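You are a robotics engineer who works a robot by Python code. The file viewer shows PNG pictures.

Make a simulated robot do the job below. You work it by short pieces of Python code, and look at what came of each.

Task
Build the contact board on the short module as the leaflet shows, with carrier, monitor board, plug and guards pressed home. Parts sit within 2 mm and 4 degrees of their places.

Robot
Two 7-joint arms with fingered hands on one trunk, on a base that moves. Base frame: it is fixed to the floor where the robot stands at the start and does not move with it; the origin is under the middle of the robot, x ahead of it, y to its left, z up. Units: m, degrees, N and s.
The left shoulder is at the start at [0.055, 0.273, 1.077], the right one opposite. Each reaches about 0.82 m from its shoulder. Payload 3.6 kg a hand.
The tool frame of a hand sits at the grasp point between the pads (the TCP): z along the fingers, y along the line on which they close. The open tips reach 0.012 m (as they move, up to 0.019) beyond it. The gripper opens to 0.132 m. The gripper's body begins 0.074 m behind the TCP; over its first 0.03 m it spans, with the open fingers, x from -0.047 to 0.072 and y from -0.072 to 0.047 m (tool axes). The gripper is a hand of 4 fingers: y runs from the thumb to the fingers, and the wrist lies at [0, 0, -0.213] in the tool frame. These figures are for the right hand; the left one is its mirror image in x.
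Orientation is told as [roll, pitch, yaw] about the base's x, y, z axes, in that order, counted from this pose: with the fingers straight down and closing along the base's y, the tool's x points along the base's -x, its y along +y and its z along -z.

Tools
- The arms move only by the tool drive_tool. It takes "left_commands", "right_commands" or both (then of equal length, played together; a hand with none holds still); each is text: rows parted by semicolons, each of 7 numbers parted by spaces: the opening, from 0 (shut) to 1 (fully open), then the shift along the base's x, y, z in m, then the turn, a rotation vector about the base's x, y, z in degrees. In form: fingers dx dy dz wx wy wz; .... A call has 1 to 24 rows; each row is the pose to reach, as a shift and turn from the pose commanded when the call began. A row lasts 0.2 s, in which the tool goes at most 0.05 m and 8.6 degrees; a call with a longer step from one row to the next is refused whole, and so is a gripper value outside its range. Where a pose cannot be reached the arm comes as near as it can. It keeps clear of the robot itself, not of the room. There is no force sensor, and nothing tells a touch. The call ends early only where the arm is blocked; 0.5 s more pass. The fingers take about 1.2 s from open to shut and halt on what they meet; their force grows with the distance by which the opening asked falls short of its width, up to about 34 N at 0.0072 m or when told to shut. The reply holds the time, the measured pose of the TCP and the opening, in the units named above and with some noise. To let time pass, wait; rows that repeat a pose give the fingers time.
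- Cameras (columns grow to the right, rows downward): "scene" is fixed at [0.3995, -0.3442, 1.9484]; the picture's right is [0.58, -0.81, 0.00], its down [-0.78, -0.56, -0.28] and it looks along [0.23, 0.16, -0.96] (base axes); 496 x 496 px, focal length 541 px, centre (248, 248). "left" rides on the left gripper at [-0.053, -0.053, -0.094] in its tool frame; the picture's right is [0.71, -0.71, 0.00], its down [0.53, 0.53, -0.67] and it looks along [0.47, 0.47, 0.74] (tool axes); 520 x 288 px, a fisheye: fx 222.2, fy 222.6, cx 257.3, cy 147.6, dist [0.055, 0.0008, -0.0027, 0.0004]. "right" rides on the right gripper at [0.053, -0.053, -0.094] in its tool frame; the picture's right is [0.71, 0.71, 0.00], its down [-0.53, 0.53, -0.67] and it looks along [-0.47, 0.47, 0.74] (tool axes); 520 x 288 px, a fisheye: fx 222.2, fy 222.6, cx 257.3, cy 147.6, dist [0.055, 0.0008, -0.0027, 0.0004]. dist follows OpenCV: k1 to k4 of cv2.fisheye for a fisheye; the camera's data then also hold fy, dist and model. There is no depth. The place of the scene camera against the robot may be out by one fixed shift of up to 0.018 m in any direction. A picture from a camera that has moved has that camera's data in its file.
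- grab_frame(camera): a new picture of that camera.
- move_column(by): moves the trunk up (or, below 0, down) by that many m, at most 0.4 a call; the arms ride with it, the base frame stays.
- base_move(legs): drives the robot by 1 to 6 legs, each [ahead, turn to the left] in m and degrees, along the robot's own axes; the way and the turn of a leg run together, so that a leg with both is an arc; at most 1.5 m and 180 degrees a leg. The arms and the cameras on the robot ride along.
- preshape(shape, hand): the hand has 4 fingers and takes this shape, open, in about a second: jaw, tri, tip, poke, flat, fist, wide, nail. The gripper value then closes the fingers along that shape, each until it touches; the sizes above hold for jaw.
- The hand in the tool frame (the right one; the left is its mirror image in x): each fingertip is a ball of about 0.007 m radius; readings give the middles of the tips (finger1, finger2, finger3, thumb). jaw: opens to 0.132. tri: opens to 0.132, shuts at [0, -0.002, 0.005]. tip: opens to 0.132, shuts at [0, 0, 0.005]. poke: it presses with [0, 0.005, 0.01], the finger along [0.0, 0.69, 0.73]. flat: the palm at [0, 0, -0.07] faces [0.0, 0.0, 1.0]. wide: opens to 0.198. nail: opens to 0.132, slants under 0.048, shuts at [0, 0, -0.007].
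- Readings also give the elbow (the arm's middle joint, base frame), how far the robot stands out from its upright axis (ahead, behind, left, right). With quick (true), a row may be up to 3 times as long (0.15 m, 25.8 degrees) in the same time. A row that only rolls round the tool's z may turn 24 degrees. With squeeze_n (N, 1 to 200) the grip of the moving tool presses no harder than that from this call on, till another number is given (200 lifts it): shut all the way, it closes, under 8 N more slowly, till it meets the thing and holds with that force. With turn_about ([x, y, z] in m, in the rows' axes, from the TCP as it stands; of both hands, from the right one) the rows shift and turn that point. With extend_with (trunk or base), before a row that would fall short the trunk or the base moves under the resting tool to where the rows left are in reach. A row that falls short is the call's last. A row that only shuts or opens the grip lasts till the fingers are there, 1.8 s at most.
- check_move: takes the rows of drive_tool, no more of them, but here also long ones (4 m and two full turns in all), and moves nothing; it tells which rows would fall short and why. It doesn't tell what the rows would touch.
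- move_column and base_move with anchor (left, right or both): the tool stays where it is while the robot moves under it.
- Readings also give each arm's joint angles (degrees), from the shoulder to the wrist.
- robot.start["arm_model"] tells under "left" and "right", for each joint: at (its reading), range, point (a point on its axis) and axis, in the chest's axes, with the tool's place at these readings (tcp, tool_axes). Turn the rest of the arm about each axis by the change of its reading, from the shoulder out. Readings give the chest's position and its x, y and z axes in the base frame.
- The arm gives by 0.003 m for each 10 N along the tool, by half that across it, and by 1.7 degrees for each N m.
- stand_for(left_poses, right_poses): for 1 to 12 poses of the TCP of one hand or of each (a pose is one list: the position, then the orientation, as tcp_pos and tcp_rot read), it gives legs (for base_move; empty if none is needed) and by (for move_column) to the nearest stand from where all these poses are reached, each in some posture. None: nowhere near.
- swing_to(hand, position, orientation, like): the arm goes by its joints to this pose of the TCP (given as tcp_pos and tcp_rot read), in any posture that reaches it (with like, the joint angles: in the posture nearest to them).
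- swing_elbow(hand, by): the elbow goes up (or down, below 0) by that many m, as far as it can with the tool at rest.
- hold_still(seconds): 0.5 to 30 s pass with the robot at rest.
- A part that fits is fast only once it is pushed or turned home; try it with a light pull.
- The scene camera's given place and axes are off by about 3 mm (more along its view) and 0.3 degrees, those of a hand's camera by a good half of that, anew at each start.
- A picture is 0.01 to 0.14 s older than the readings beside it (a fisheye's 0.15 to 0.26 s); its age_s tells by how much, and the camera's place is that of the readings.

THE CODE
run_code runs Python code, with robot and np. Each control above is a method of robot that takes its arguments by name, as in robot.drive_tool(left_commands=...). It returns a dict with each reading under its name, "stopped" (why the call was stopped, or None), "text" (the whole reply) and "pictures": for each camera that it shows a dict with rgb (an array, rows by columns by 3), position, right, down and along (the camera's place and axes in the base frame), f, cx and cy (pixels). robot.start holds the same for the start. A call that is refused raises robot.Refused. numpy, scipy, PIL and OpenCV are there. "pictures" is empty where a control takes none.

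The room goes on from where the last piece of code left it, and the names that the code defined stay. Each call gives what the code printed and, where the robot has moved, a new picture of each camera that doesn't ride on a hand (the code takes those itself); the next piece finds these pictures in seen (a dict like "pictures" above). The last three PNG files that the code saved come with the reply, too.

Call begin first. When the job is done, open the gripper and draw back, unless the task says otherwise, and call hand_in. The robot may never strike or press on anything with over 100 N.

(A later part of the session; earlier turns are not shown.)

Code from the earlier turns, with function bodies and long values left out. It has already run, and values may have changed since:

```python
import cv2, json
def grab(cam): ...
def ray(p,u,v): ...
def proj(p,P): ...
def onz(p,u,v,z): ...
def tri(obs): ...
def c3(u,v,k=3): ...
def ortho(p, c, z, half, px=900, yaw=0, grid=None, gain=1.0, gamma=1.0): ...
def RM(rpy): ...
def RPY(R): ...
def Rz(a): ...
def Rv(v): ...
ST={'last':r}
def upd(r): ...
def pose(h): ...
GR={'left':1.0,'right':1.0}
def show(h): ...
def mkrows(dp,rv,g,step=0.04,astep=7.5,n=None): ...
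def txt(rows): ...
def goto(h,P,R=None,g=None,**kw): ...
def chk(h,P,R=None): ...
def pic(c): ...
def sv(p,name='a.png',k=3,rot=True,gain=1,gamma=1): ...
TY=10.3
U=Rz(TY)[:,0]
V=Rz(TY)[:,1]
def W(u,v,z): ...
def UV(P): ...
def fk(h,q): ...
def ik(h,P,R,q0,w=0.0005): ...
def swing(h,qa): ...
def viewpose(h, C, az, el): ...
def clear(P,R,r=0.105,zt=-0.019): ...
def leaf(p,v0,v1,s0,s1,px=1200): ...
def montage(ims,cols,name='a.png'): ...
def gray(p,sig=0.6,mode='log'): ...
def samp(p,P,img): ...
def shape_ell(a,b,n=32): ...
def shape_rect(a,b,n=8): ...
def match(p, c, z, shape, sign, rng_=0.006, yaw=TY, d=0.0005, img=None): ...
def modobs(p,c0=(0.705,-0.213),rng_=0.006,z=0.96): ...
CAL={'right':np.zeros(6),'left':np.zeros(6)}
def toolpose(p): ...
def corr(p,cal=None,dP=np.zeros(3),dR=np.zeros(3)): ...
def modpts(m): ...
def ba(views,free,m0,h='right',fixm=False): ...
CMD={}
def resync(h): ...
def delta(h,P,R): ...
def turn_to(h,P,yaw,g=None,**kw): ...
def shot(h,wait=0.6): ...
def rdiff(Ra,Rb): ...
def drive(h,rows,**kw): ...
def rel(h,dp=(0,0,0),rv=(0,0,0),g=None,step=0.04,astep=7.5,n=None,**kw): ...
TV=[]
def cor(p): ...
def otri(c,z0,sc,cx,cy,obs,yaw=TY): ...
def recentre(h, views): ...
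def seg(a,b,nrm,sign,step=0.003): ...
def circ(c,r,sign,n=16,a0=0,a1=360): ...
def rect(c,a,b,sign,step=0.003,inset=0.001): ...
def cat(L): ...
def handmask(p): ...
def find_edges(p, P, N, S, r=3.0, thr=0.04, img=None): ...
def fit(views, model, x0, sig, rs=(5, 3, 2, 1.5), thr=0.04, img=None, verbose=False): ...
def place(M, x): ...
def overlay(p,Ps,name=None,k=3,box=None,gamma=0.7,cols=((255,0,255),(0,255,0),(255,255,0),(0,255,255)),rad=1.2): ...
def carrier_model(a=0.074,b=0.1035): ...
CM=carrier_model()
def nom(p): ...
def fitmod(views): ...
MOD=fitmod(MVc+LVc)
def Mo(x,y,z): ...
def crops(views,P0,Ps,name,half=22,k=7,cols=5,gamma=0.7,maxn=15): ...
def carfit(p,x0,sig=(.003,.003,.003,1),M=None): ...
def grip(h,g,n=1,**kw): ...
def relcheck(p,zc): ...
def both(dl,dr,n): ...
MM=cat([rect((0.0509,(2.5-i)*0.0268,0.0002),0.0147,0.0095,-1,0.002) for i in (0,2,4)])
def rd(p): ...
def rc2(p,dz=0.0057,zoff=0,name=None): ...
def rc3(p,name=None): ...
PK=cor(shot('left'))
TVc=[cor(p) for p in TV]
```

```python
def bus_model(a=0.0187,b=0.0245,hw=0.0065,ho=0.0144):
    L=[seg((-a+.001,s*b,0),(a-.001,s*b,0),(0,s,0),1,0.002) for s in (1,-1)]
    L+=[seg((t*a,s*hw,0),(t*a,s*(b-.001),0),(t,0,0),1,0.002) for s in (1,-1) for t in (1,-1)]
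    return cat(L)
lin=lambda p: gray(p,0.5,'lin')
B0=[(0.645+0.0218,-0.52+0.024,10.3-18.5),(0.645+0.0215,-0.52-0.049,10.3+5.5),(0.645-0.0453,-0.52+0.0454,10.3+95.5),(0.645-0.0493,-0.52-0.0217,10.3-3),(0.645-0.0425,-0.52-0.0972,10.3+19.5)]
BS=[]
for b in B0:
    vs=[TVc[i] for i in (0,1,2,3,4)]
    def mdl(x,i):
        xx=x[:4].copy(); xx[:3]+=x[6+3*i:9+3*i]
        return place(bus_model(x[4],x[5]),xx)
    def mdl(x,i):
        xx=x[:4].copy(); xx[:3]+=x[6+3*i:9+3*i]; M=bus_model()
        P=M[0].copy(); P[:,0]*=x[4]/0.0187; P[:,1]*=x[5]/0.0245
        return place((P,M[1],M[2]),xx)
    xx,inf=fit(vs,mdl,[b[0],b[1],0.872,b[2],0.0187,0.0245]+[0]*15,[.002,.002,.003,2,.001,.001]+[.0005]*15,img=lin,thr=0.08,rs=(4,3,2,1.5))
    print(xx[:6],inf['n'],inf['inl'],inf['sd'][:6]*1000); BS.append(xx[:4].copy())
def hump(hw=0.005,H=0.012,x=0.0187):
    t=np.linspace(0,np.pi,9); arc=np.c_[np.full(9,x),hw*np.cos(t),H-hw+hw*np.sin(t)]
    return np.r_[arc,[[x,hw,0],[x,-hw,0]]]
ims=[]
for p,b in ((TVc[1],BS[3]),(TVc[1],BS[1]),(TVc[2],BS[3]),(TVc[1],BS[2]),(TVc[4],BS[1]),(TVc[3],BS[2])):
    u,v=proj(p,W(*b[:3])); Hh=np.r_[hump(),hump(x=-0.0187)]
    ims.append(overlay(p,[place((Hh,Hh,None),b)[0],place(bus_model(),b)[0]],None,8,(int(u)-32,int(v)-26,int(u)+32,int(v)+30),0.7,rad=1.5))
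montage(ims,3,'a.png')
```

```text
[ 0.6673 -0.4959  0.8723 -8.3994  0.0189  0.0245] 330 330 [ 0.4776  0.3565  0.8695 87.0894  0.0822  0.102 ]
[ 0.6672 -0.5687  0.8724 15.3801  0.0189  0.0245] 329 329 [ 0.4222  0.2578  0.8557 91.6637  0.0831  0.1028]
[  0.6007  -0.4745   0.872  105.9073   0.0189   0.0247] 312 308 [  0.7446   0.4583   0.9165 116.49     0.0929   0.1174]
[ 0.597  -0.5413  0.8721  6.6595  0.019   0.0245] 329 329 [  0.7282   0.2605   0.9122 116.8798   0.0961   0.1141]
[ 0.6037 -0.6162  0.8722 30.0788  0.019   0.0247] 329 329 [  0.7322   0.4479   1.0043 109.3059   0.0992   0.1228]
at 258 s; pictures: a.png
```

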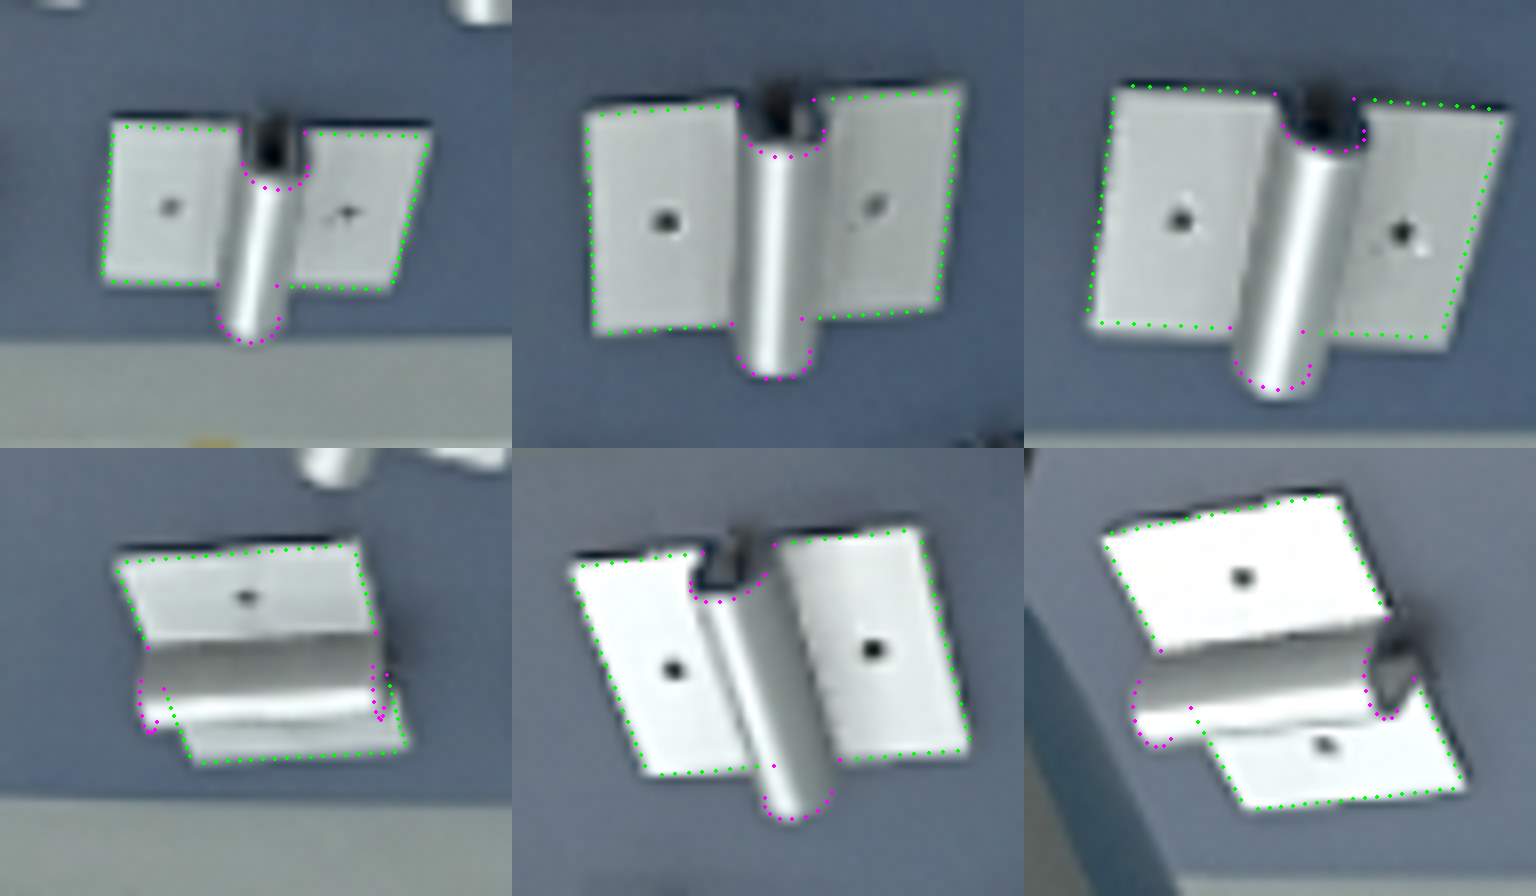

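```python
upd(robot.preshape(shape='tip',hand='right')); GR['right']=1.0
grip('right',0.17,2); print(ST['last']['right_fingertips'],ST['last']['right_grip_width'])
POCK=[(0.0509,0.0536),(0.0509,0),(0.0509,-0.0536),(-0.0509,0.0268),(-0.0509,-0.0268)]
def chk2(h,pts):
    rows=[]
    for P,R in pts:
        dp,rv=delta(h,P,R); rows.append([GR[h],*dp,*rv])
    r=robot.check_move(**{h+'_commands':txt(rows)}); print(r['text'].split('\n')[0])
for yaw in (9.7,189.7):
    for pk in (POCK[0],POCK[3],(-0.0509,0.067)):
        chk2('right',[(W(0.66,-0.5,1.02),[0,0,yaw]),(Mo(*pk,0.06),[0,0,yaw]),(Mo(*pk,0.012),[0,0,yaw])])
```

```text
[[0.0908, 0.0001, -0.0046], [0.0005, 0.0184, 0.0049], [-0.0907, -0.0004, -0.0054], [0.0, -0.0172, 0.007]] 0.0174
right hand would fall short: row 2, 3 (row 2: the arm would meet the robot's body; short by 0.008 m and 0.0 degrees; no clear posture reaches the last pose from here; it does with the base 0.1 m ahead and 0.0 to the left; it does with the tool turned by [15.0, 3.0, 0.0] degrees about the base axes; with extend_with the robot looks for a place from which the rows are in reach)
every row is in reach
every row is in reach
right hand would fall short: row 2, 3 (row 2: the arm would meet the robot's body; short by 0.007 m and 0.0 degrees; no clear posture reaches the last pose from here; it does with the base 0.1 m ahead and 0.0 to the left; it does with the tool turned by [15.0, 3.0, 0.0] degrees about the base axes; with extend_with the robot looks for a place from which the rows are in reach)
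every row is in reach
every row is in reach
at 262 s; pictures: scene
```

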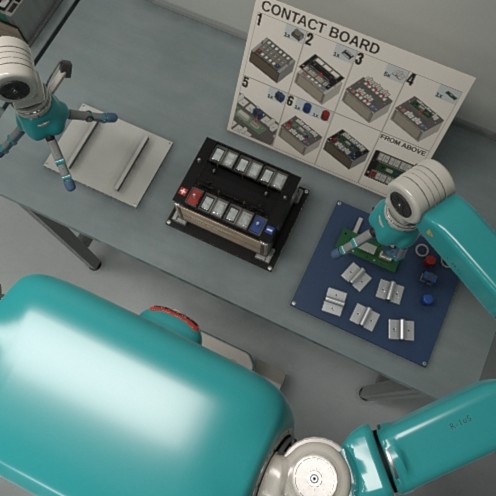

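```python
for sh in ('tri','nail','tip'):
    upd(robot.preshape(shape=sh,hand='right')); print(sh,ST['last']['right_fingertips'])
    for g in (0.4,0.2,0.08):
        grip('right',g,2); print('  ',g,ST['last']['right_grip_width'],ST['last']['right_fingertips'])
    sv(shot('right'),{'tri':'a','nail':'b','tip':'c'}[sh]+'.png',k=2)
```

```text
tri [[0.0697, 0.0001, 0.0081], [0.0003, 0.0713, 0.0063], [-0.0699, -0.0003, 0.0081], [0.0, -0.0715, 0.0057]]
   0.4 0.0532 [[0.0333, -0.0003, 0.0046], [0.0001, 0.032, 0.0055], [-0.0339, -0.0001, 0.0052], [0.0, -0.0332, 0.0054]]
   0.2 0.0261 [[0.0188, 0.0004, 0.0047], [0.0, 0.0199, 0.0058], [-0.019, -0.0012, 0.0051], [0.0004, -0.0201, 0.0048]]
   0.08 0.0107 [[0.0087, 0.0001, 0.0036], [0.0003, 0.0079, 0.0031], [-0.0093, -0.0002, 0.0041], [0.0002, -0.0091, 0.0041]]
nail [[0.0909, 0.0003, -0.0051], [0.0002, 0.0713, 0.0056], [-0.0907, 0.0001, -0.005], [0.0003, -0.071, 0.0057]]
   0.4 0.0517 [[0.0948, -0.0001, -0.0084], [-0.0006, 0.0326, -0.0036], [-0.0953, -0.0003, -0.0089], [0.0, -0.0331, -0.0044]]
   0.2 0.0271 [[0.0937, 0.0001, -0.0083], [-0.0004, 0.0198, -0.0056], [-0.0949, -0.0006, -0.0083], [0.0001, -0.02, -0.0072]]
   0.08 0.0102 [[0.0944, 0.0001, -0.0065], [0.0004, 0.0117, -0.0064], [-0.0943, 0.0002, -0.0081], [-0.0008, -0.0123, -0.0071]]
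tip [[0.0934, -0.0003, -0.0074], [-0.0003, 0.0713, 0.006], [-0.0943, 0.0002, -0.0081], [0.0001, -0.0721, 0.0057]]
   0.4 0.0527 [[0.0939, 0.0004, -0.0071], [-0.0001, 0.0317, 0.0049], [-0.093, -0.0003, -0.0077], [-0.0005, -0.0336, 0.0046]]
   0.2 0.0257 [[0.0921, -0.0001, -0.0056], [-0.0005, 0.0196, 0.0053], [-0.0923, 0.0006, -0.0064], [0.0, -0.0185, 0.0048]]
   0.08 0.01 [[0.0894, -0.0005, -0.0043], [-0.0004, 0.0114, 0.0059], [-0.0962, -0.0001, -0.01], [-0.0005, -0.0122, 0.0047]]
at 281 s; pictures: scene, a.png, b.png, c.png
```

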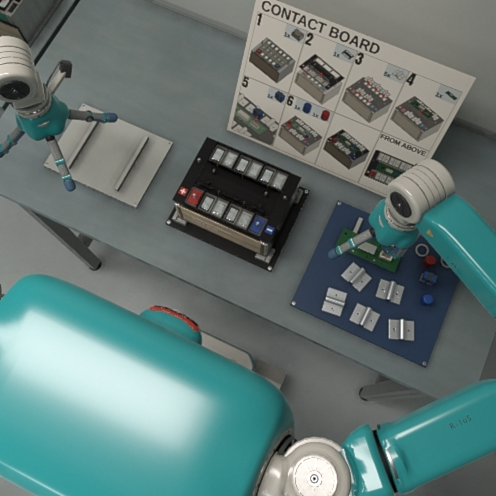

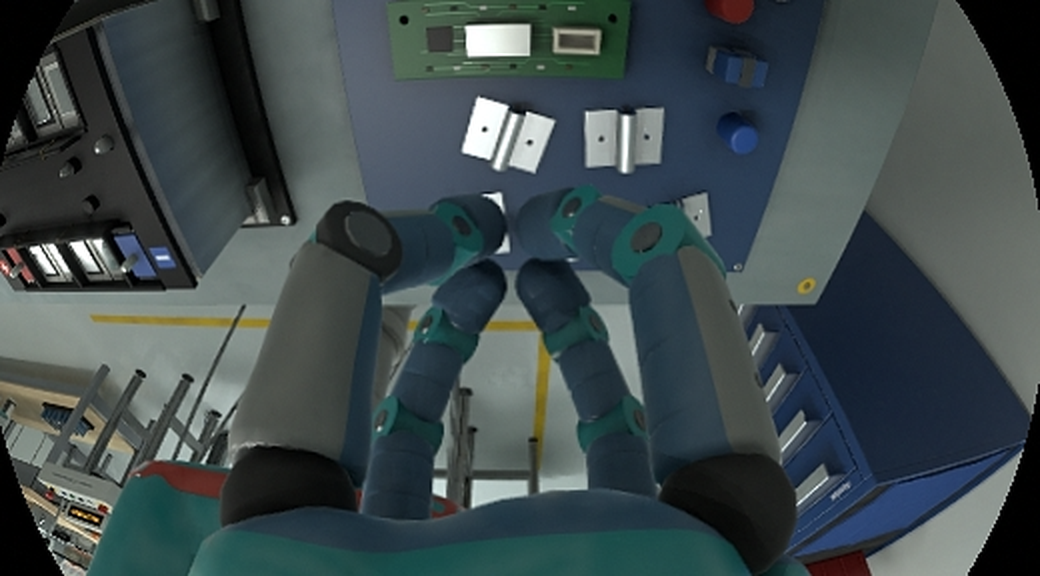

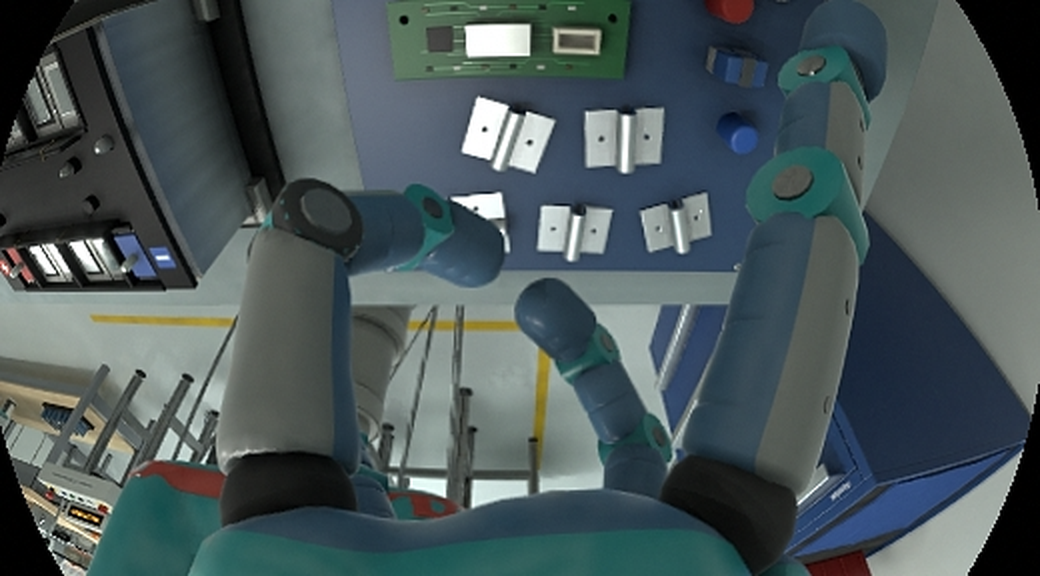

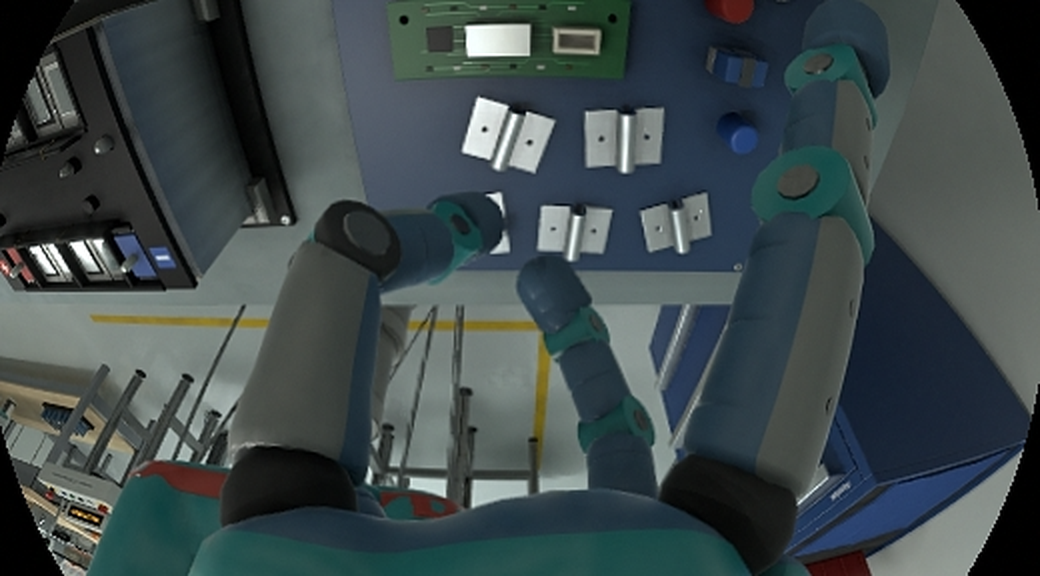

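```python
upd(robot.preshape(shape='wide',hand='right')); GR['right']=1.0
rel('right',(0,0,0.02))
r=upd(robot.base_move(legs=[[0,10]])); print(r['text']); resync('left'); resync('right')
BV=[]
for (u,v,z,yaw) in ((0.72,-0.52,0.99,190),(0.72,-0.52,0.96,235),(0.72,-0.54,0.96,280),(0.72,-0.50,0.96,145),(0.72,-0.52,0.96,100),(0.72,-0.52,0.96,55),(0.73,-0.64,0.955,55),(0.73,-0.64,0.955,145),(0.73,-0.64,0.955,235),(0.73,-0.64,0.955,300)):
    turn_to('right',W(u,v,z),yaw); p=shot('right'); BV.append(p); print(UV(cor(p)['P']-p['cP'])*1000,UV(rdiff(cor(p)['Rt'],p['cR'])),p['q'])
recentre('right',BV)
BVc=[cor(p) for p in BV]
ortho(BVc[3],W(0.73,-0.50,0),0.882,(0.04,0.08),1440,TY,grid=0.01).save('a.png')
ortho(BVc[2],W(0.73,-0.50,0),0.882,(0.04,0.08),1440,TY,grid=0.01).save('b.png')
sv(BV[8],'c.png')
```

```text
time: 284.3
left_tcp_pos: [0.5201, 0.2458, 1.0592]
left_tcp_rot: [0.1, 0.1, 64.8]
left_grip_width: 0.1958
left_shape: wide
left_fingertips: [[-0.1042, 0.0001, -0.0166], [0.0007, 0.1047, -0.0171], [0.1043, -0.0003, -0.0171], [0.0003, -0.105, -0.0194]]
left_joint angles: [119.7, 91.3, -113.8, 124.4, -70.0, 76.2, 2.3]
left_elbow: [0.2579, 0.3495, 1.3355]
right_tcp_pos: [0.802, -0.2878, 1.0596]
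right_tcp_rot: [0.0, 0.0, 155.2]
right_grip_width: 0.1966
right_shape: wide
right_fingertips: [[0.1031, -0.0003, -0.0164], [-0.0002, 0.1019, -0.0156], [-0.1034, -0.0001, -0.0179], [-0.0002, -0.1041, -0.0178]]
right_joint angles: [92.4, 66.4, -76.6, 106.3, -76.1, 88.8, 13.8]
right_elbow: [0.7187, -0.5684, 1.2743]
trunk travel left (down, up): [-0.455, 0.221]
robot x, y, heading: [0.2998, -0.2081, 19.7]
stands out: [0.551, 0.25, 0.618, 0.549]
chest position: [0.304, -0.2051, 1.1783]
chest axes: [[0.9406, 0.3388, -0.0207], [-0.3389, 0.9408, 0.0], [0.0195, 0.0071, 0.9998]]
[-1.255  -1.0577 -0.0236] [ 0.0407  0.1524 -0.0148] [79.1, 80.7, -76.8, 115.2, -82.8, 81.1, -29.4]
[-0.8795  0.4636  0.3872] [ 0.0586  0.2187 -0.2447] [76.2, 79.3, -78.3, 115.1, -86.1, 78.0, -73.4]
[-1.1832  0.4     0.0823] [ 0.211   0.0955 -0.2331] [73.5, 82.1, -76.1, 115.0, -86.0, 78.1, -121.5]
[-1.3406 -0.0378 -0.1838] [ 0.2918 -0.091   0.013 ] [76.7, 76.2, -78.7, 115.1, -87.2, 77.8, 19.5]
[-0.366  -0.5961 -0.0469] [ 0.1747 -0.0053 -0.0797] [77.7, 79.5, -80.6, 115.2, -86.0, 76.5, 61.4]
[-0.8354 -0.8319 -0.559 ] [ 0.1784 -0.0145 -0.0963] [77.1, 79.5, -79.9, 115.2, -86.1, 76.8, 106.4]
[-0.6537 -0.5813 -1.1949] [ 0.1237 -0.0074 -0.0604] [70.1, 92.7, -79.4, 108.1, -82.8, 73.3, 84.7]
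[-0.0311 -0.5449 -0.2619] [ 0.2783 -0.0578 -0.2123] [73.1, 93.1, -82.3, 108.2, -82.0, 72.9, -5.4]
[-1.0405 -0.3787  0.3525] [ 0.1881  0.2007 -0.1799] [68.7, 92.6, -77.6, 108.1, -83.1, 73.9, -95.1]
[-1.518  -0.4799  0.3259] [-0.1415  0.0643 -0.1052] [65.8, 92.3, -74.0, 108.3, -84.0, 74.9, -159.7]
recentre [-0.9103 -0.3645 -0.1122] [ 0.1404  0.0556 -0.1213]
at 311 s; pictures: scene, a.png, b.png, c.png
```

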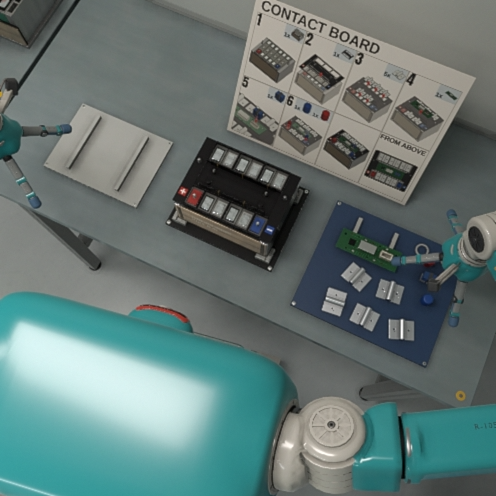

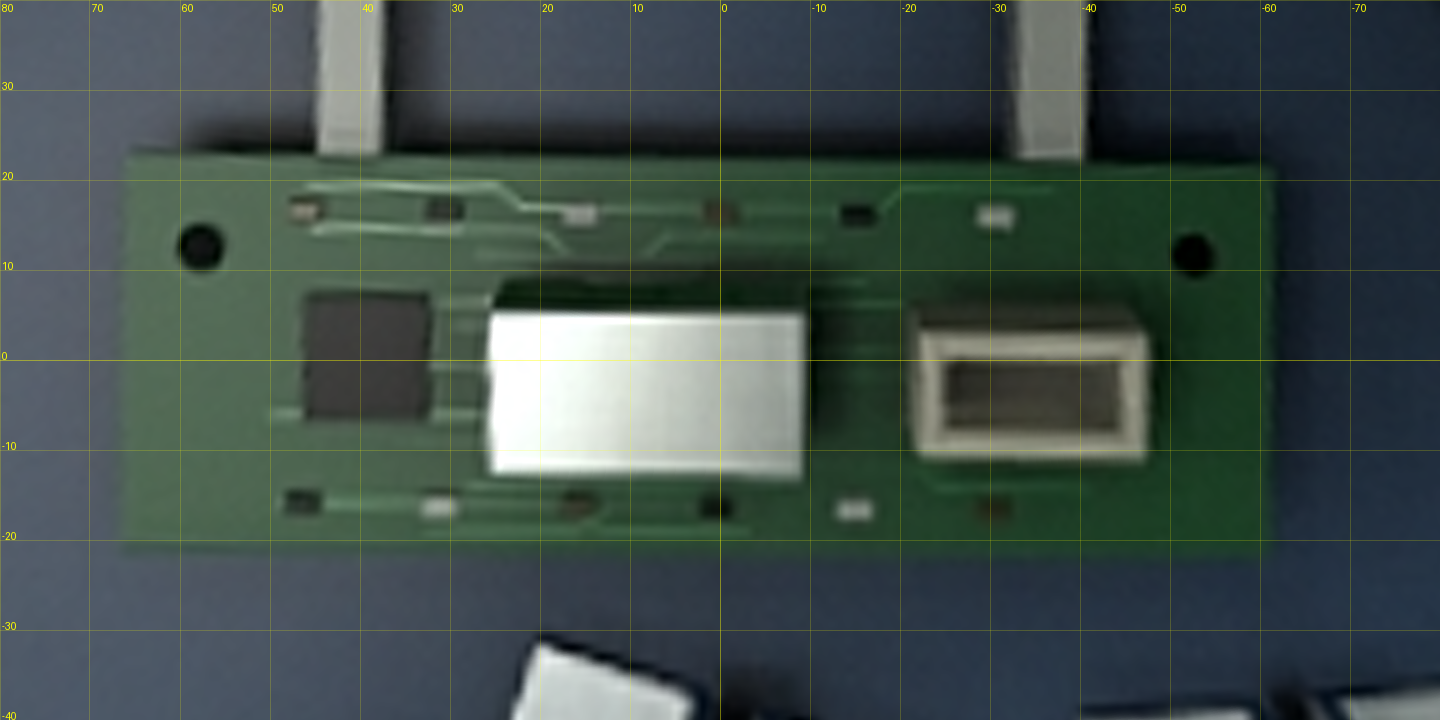

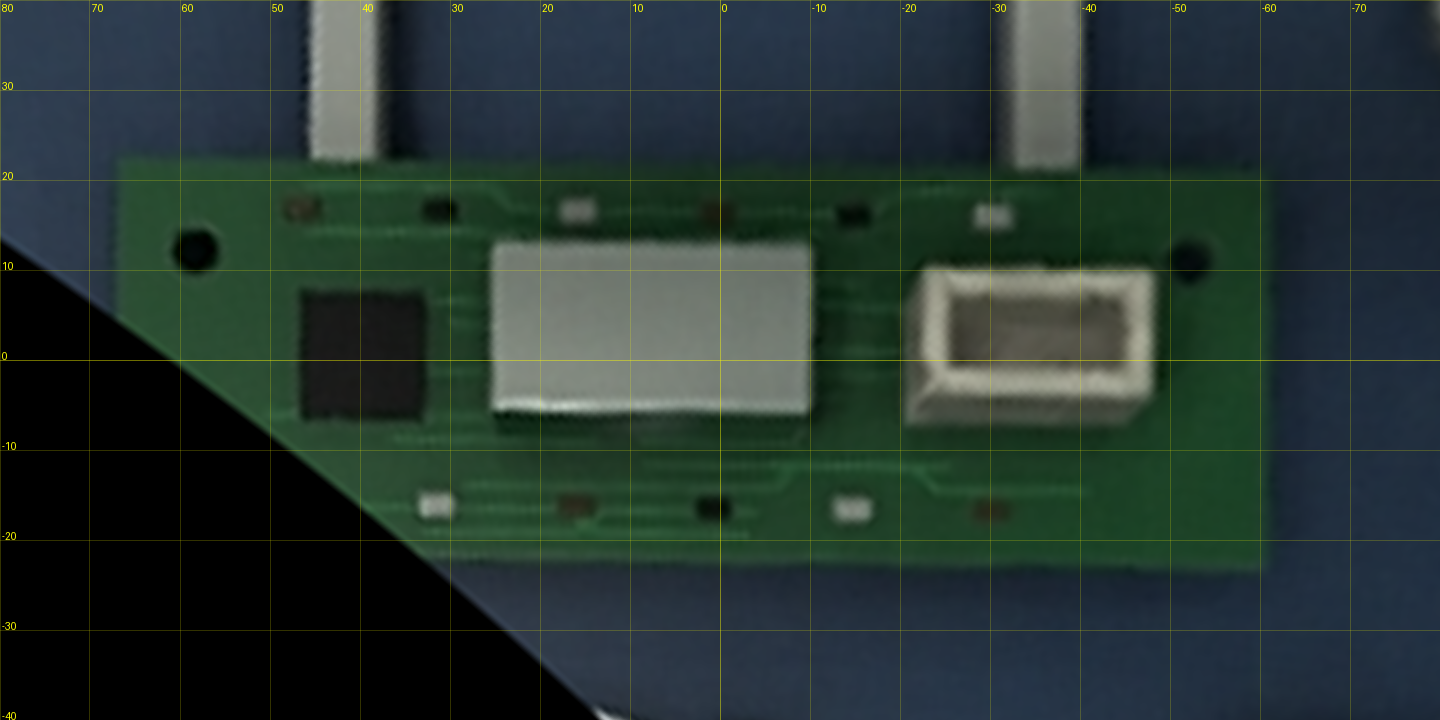

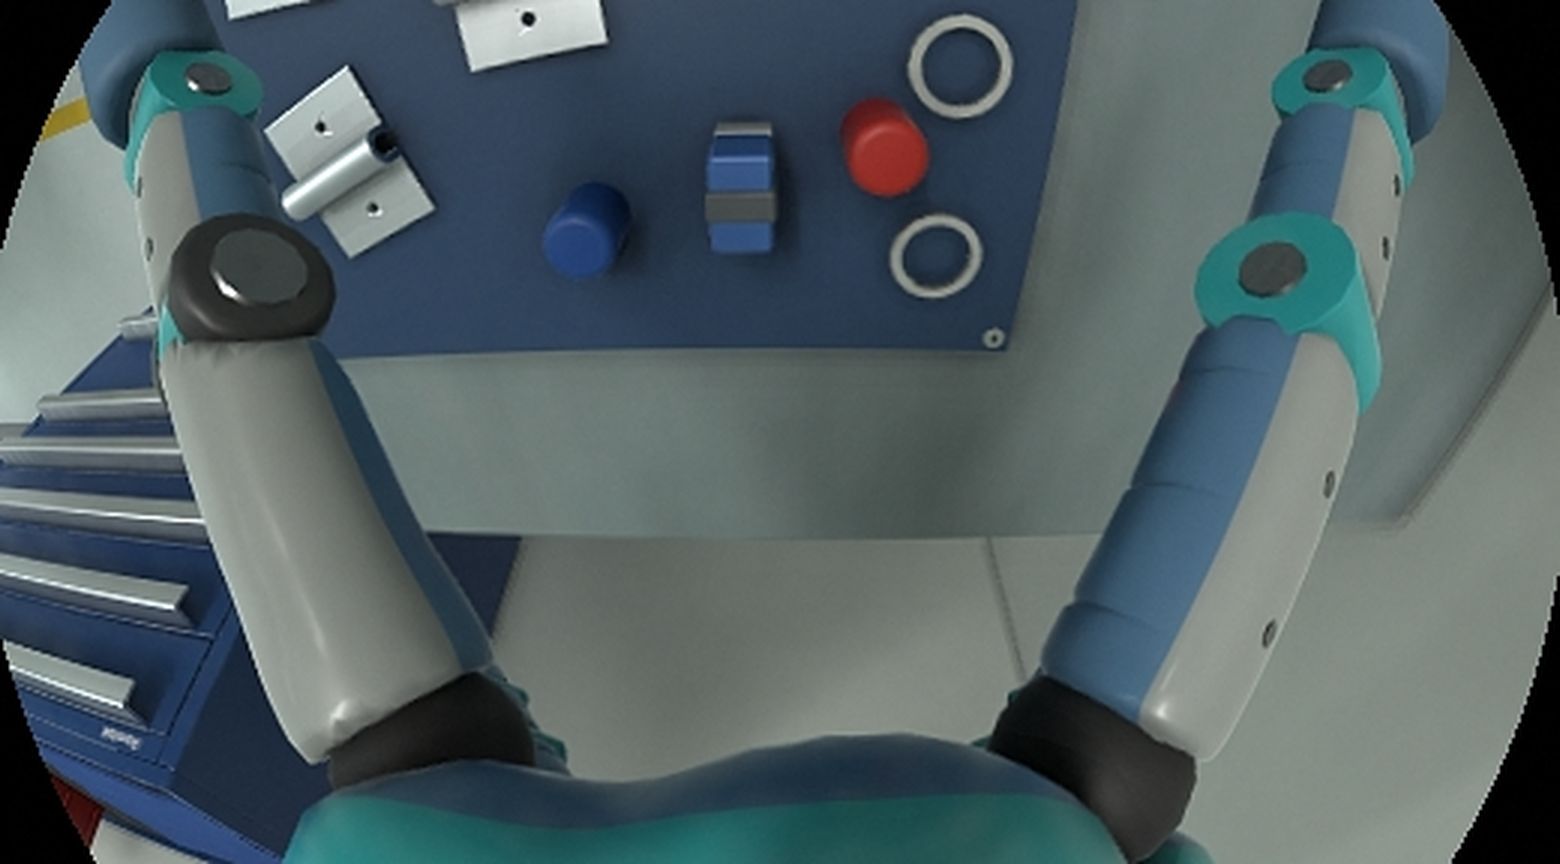

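```python
BM=bus_model(0.0189,0.0245)
turn_to('right',W(0.66,-0.58,0.99),190)
upd(robot.preshape(shape='tip',hand='right')); grip('right',0.19,2)
b=BS[3]
turn_to('right',W(b[0],b[1],0.93),b[3]+180)
goto('right',W(b[0],b[1],0.90),step=0.015)
p=shot('right'); q=nom(p)
xx,inf=fit([q],lambda x,i:place(BM,x),b,[.002,.002,.002,1],img=lin,thr=0.08,rs=(5,3,2,1.5)); print(b,xx,inf['n'],inf['inl'],inf['sd'],p['tips'])
overlay(q,[place(BM,xx)[0]],'a.png')
```

```text
[ 0.597  -0.5413  0.8721  6.6595] [ 0.5975 -0.541   0.8728  6.8348] 53 53 [0.0001 0.0001 0.0002 0.1385] [[ 0.0951  0.     -0.0079]
 [-0.0003  0.0189  0.0047]
 [-0.0957 -0.0002 -0.0094]
 [-0.0005 -0.0191  0.005 ]]
at 321 s; pictures: scene, a.png
```

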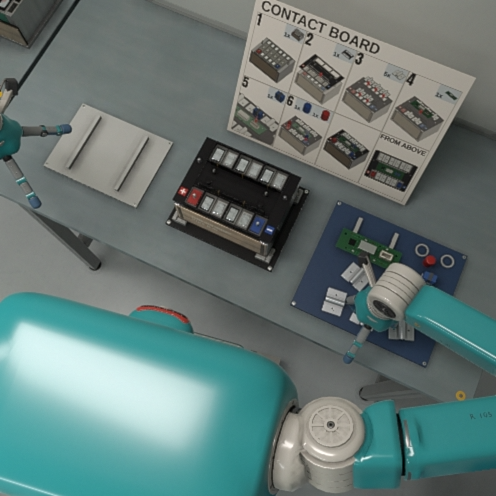

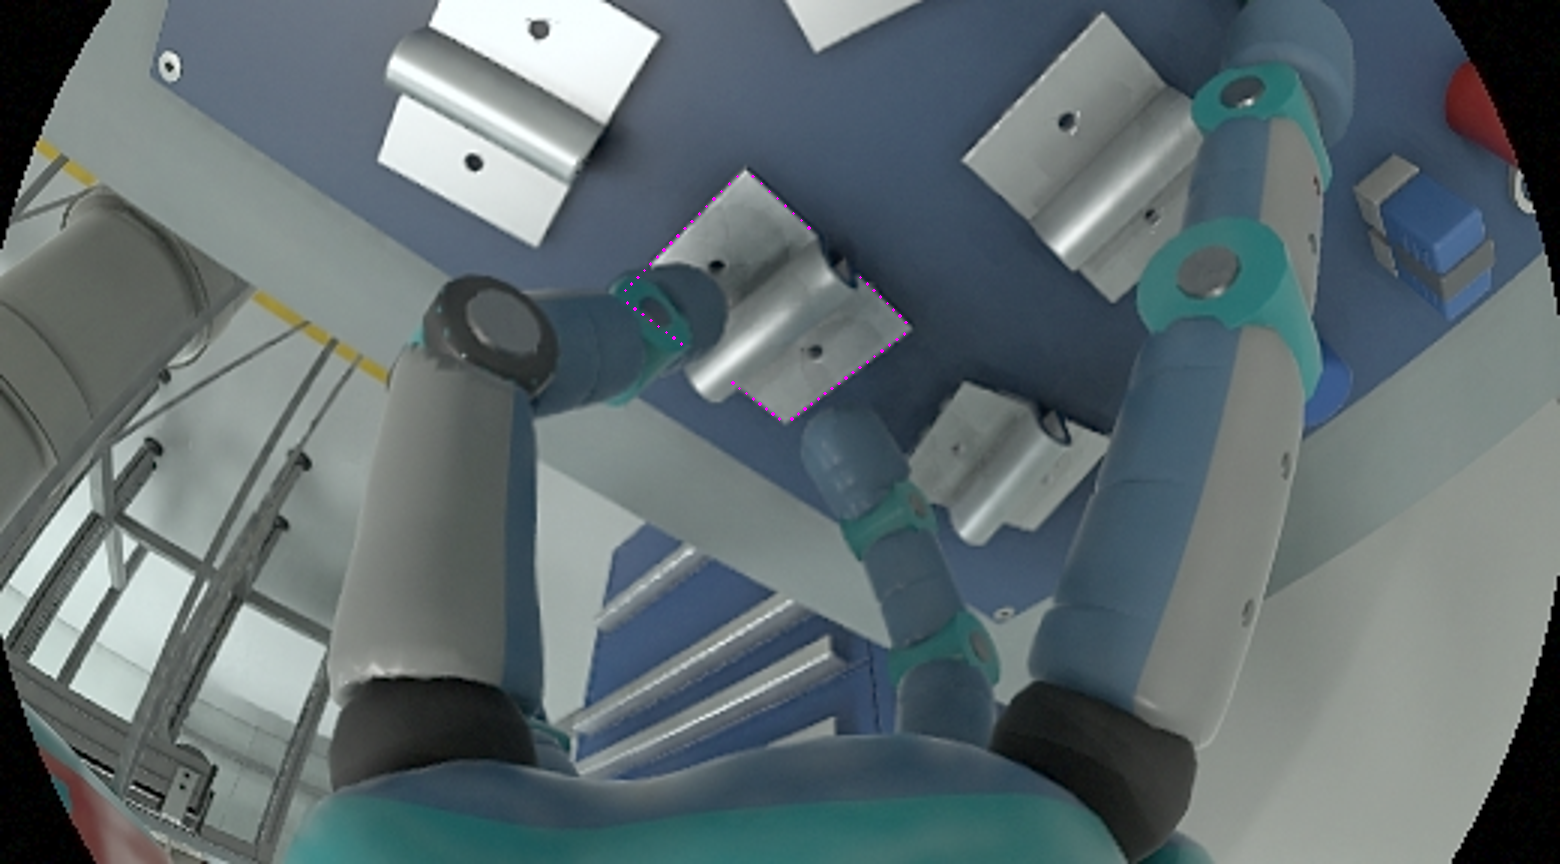

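```python
def polymask(polys,k=3,dil=2):
    m=np.zeros((288,520),np.uint8)
    for pl_ in polys: cv2.fillPoly(m,[np.round(np.array(pl_)/k).astype(np.int32)],1)
    return cv2.dilate(m,np.ones((2*dil+1,2*dil+1),np.uint8))>0
PALM=[(280,864),(300,810),(330,770),(330,700),(400,675),(520,690),(560,770),(700,770),(830,733),(990,735),(1030,680),(1200,740),(1210,864)]
F1=[(1225,0),(1340,0),(1365,80),(1335,150),(1325,380),(1290,560),(1215,745),(1000,740),(1020,660),(1105,420),(1130,280),(1180,215),(1175,90)]
MT_OPEN=polymask([PALM,F1,[(330,690),(345,580),(385,370),(425,310),(470,272),(530,288),(610,285),(625,268),(690,262),(725,290),(725,335),(690,362),(620,405),(538,420),(545,720)],[(800,440),(820,408),(870,408),(905,455),(965,605),(1000,655),(995,740),(895,740),(888,640),(840,530)]])
MT_SHUT=polymask([PALM,F1,[(330,690),(375,510),(435,375),(472,345),(483,307),(532,297),(578,315),(645,307),(675,292),(735,288),(760,322),(752,370),(705,395),(660,420),(573,437),(558,570),(548,735)],[(774,420),(795,385),(840,385),(878,420),(912,487),(960,592),(985,645),(985,742),(877,742),(870,630),(822,517),(787,472)]])
def busfit(p,x0,mask,sig=(.002,.002,.002,2)):
    q=nom(p); q['mask']=mask
    xx,inf=fit([q],lambda x,i:place(BM,x),x0,sig,img=lin,thr=0.06,rs=(4,3,2,1.5)); return q,xx,inf
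def inhand(p,xx):
    R=Rz(xx[3]) if len(xx)<6 else Rv(xx[4]*U+xx[5]*V)@Rz(xx[3])
    q=nom(p); return q['Rt'].T@(W(*xx[:3])-q['P']),q['Rt'].T@R
goto('right',W(xx[0],xx[1],xx[2]+0.0127),[0,0,xx[3]+180],step=0.005)
p=shot('right'); q,xx,inf=busfit(p,xx,MT_OPEN); print(xx,inf['n'],inf['inl'],'in hand',inhand(p,xx)[0]*1000)
grip('right',0.0,1,squeeze_n=7); 
p=shot('right'); q,xx,inf=busfit(p,xx,MT_SHUT); print(xx,inf['n'],inf['inl'],'in hand',inhand(p,xx)[0]*1000,ST['last']['right_grip_width'],p['tips'])
overlay(q,[place(BM,xx)[0]],'a.png',k=6,box=(170,50,370,190))
rel('right',(0,0,0.012),step=0.004)
p=shot('right'); q,xx,inf=busfit(p,[xx[0],xx[1],xx[2]+0.012,xx[3],0,0],MT_SHUT,(.002,.002,.002,2,3,3)); print(xx,inf['n'],inf['inl'],inf['sd'],'in hand',inhand(p,xx)[0]*1000,ST['last']['right_grip_width'])
overlay(q,[place(BM,xx)[0]],'b.png',k=6,box=(170,50,370,190))
```

```text
[ 0.597  -0.5413  0.8726  6.8367] 37 36 in hand [-0.4598  0.3862 12.9061]
[ 0.5976 -0.5413  0.8748  6.7702] 37 35 in hand [ 0.106   0.3038 10.7243] 0.0078 [[ 0.0833  0.      0.0003]
 [ 0.0001  0.0098  0.0054]
 [-0.0809  0.0006  0.0019]
 [ 0.0003 -0.01    0.0052]]
[ 0.5976 -0.5413  0.8867  6.9967 -0.3172  0.4406] 37 35 [0.0003 0.0003 0.0007 0.3137 0.9794 0.5554] in hand [ 0.1012  0.3492 10.809 ] 0.0078
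at 326 s; pictures: scene, a.png, b.png
```

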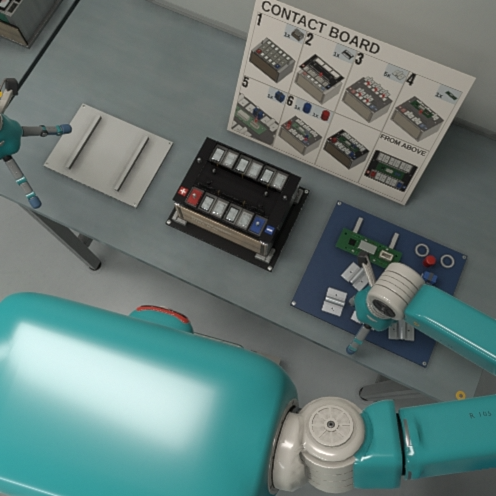

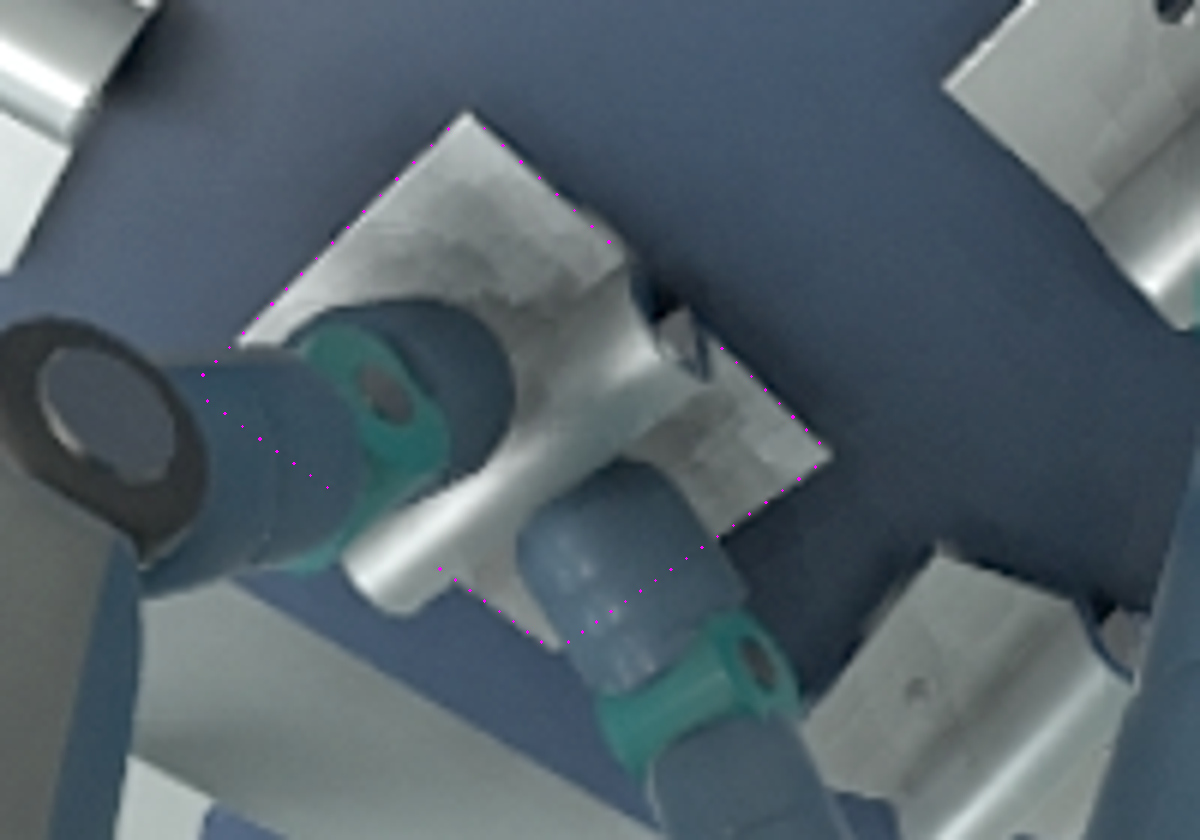

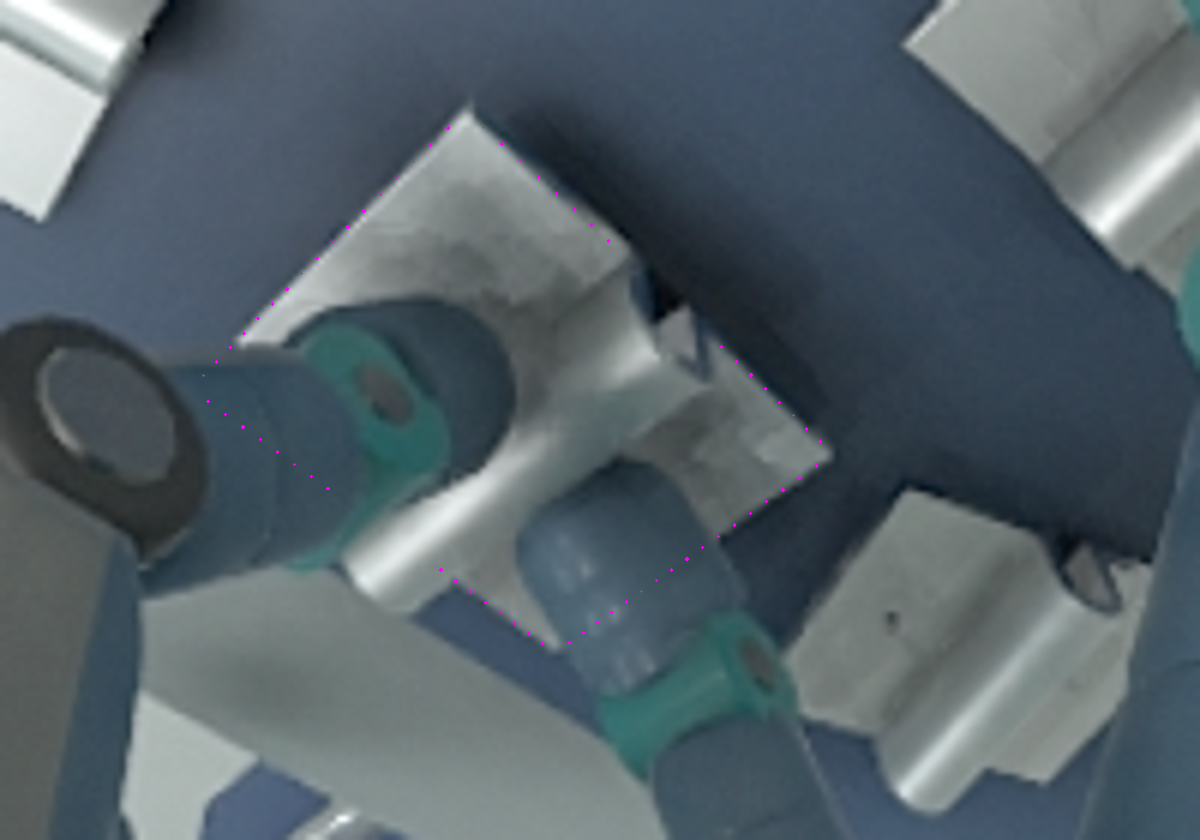

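```python
print(ST['last']['right_fingertips'])
rel('right',(0,0,0.012),step=0.006); print(ST['last']['right_fingertips'])
upd(robot.hold_still(seconds=2)); print(ST['last']['right_fingertips'])
grip('right',0.0,3,squeeze_n=12); print(ST['last']['right_fingertips'],ST['last']['right_grip_width'])
p=shot('right',1.5); print(ST['last']['right_fingertips'])
q,xx,inf=busfit(p,[xx[0],xx[1],xx[2]+0.012,xx[3],0,0],MT_SHUT,(.002,.002,.002,2,3,3)); print(xx,inf['n'],inf['inl'],'in hand',inhand(p,xx)[0]*1000,ST['last']['right_grip_width'])
overlay(q,[place(BM,xx)[0]],'a.png')
```

```text
[[0.0766, 0.0003, 0.0043], [0.0001, 0.0098, 0.0054], [-0.075, 0.0002, 0.004], [0.0003, -0.01, 0.0052]]
[[0.0766, 0.0003, 0.0043], [0.0001, 0.0098, 0.0054], [-0.075, 0.0002, 0.004], [0.0003, -0.01, 0.0052]]
[[0.0766, 0.0003, 0.0043], [0.0001, 0.0098, 0.0054], [-0.075, 0.0002, 0.004], [0.0003, -0.01, 0.0052]]
[[0.0765, -0.0002, 0.0045], [0.0001, 0.0098, 0.0054], [-0.076, -0.0001, 0.0037], [-0.0007, -0.009, 0.0046]] 0.007
[[0.0765, -0.0002, 0.0045], [0.0001, 0.0098, 0.0054], [-0.075, 0.0, 0.0044], [-0.0007, -0.009, 0.0046]]
[ 0.5976 -0.5415  0.8986  6.9435  1.2931 -0.8779] 30 29 in hand [ 0.161   0.5034 10.8939] 0.007
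at 331 s; pictures: scene, a.png
```

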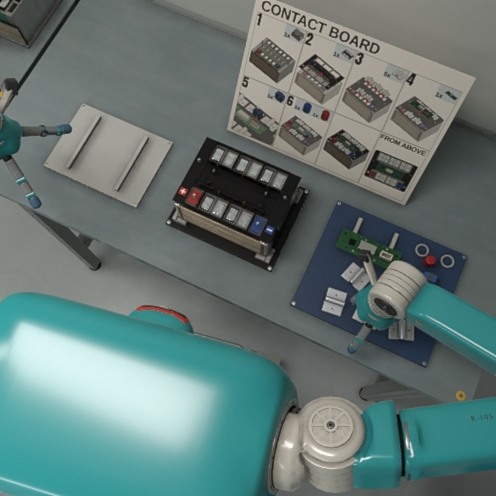

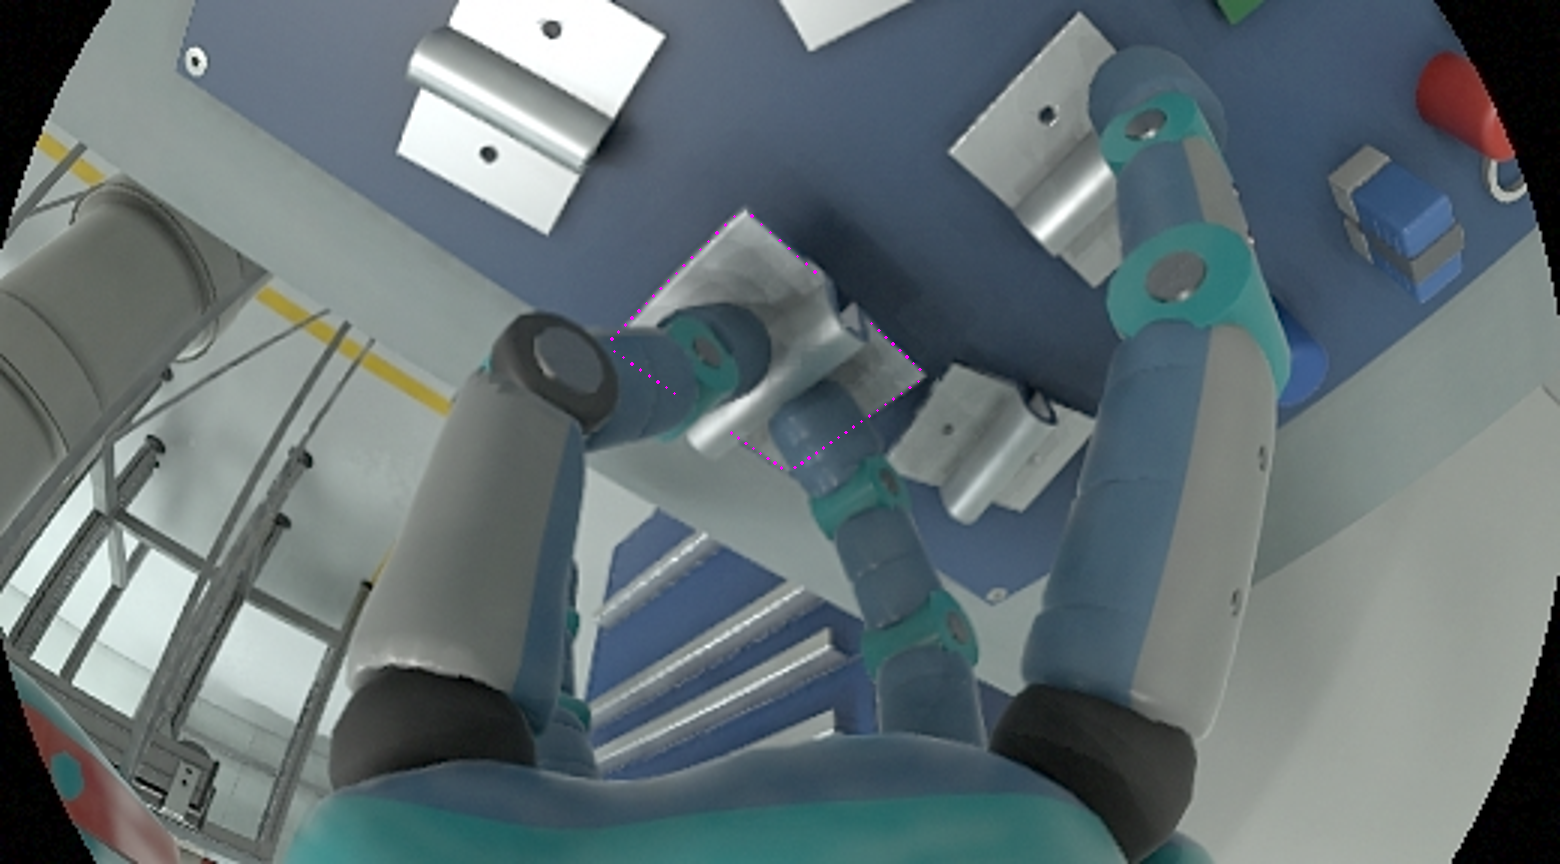

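```python
goto('right',[*CMD['right'][0][:2],0.8858],step=0.005)
for g in (0.04,0.065):
    grip('right',g,3); upd(robot.hold_still(seconds=1.0)); print(g,ST['last']['right_fingertips'],ST['last']['right_grip_width'])
p=shot('right'); q,xx,inf=busfit(p,[xx[0],xx[1],0.875,xx[3],0,0],MT_SHUT,(.002,.002,.002,2,3,3)); print(xx,inf['n'],inf['inl'],'in hand',inhand(p,xx)[0]*1000,ST['last']['right_grip_width'])
overlay(q,[place(BM,xx)[0]],'a.png')
```

```text
0.04 [[0.0765, -0.0002, 0.0045], [0.0001, 0.0098, 0.0054], [-0.075, 0.0, 0.0044], [-0.0007, -0.009, 0.0046]] 0.0077
0.065 [[0.0765, -0.0002, 0.0045], [0.0004, 0.0112, 0.004], [-0.075, 0.0, 0.0044], [0.0, -0.01, 0.0056]] 0.0082
[ 0.5972 -0.5417  0.8738  6.9525  1.0699  0.3924] 37 36 in hand [-0.2555  0.782  11.953 ] 0.0085
at 337 s; pictures: scene, a.png
```

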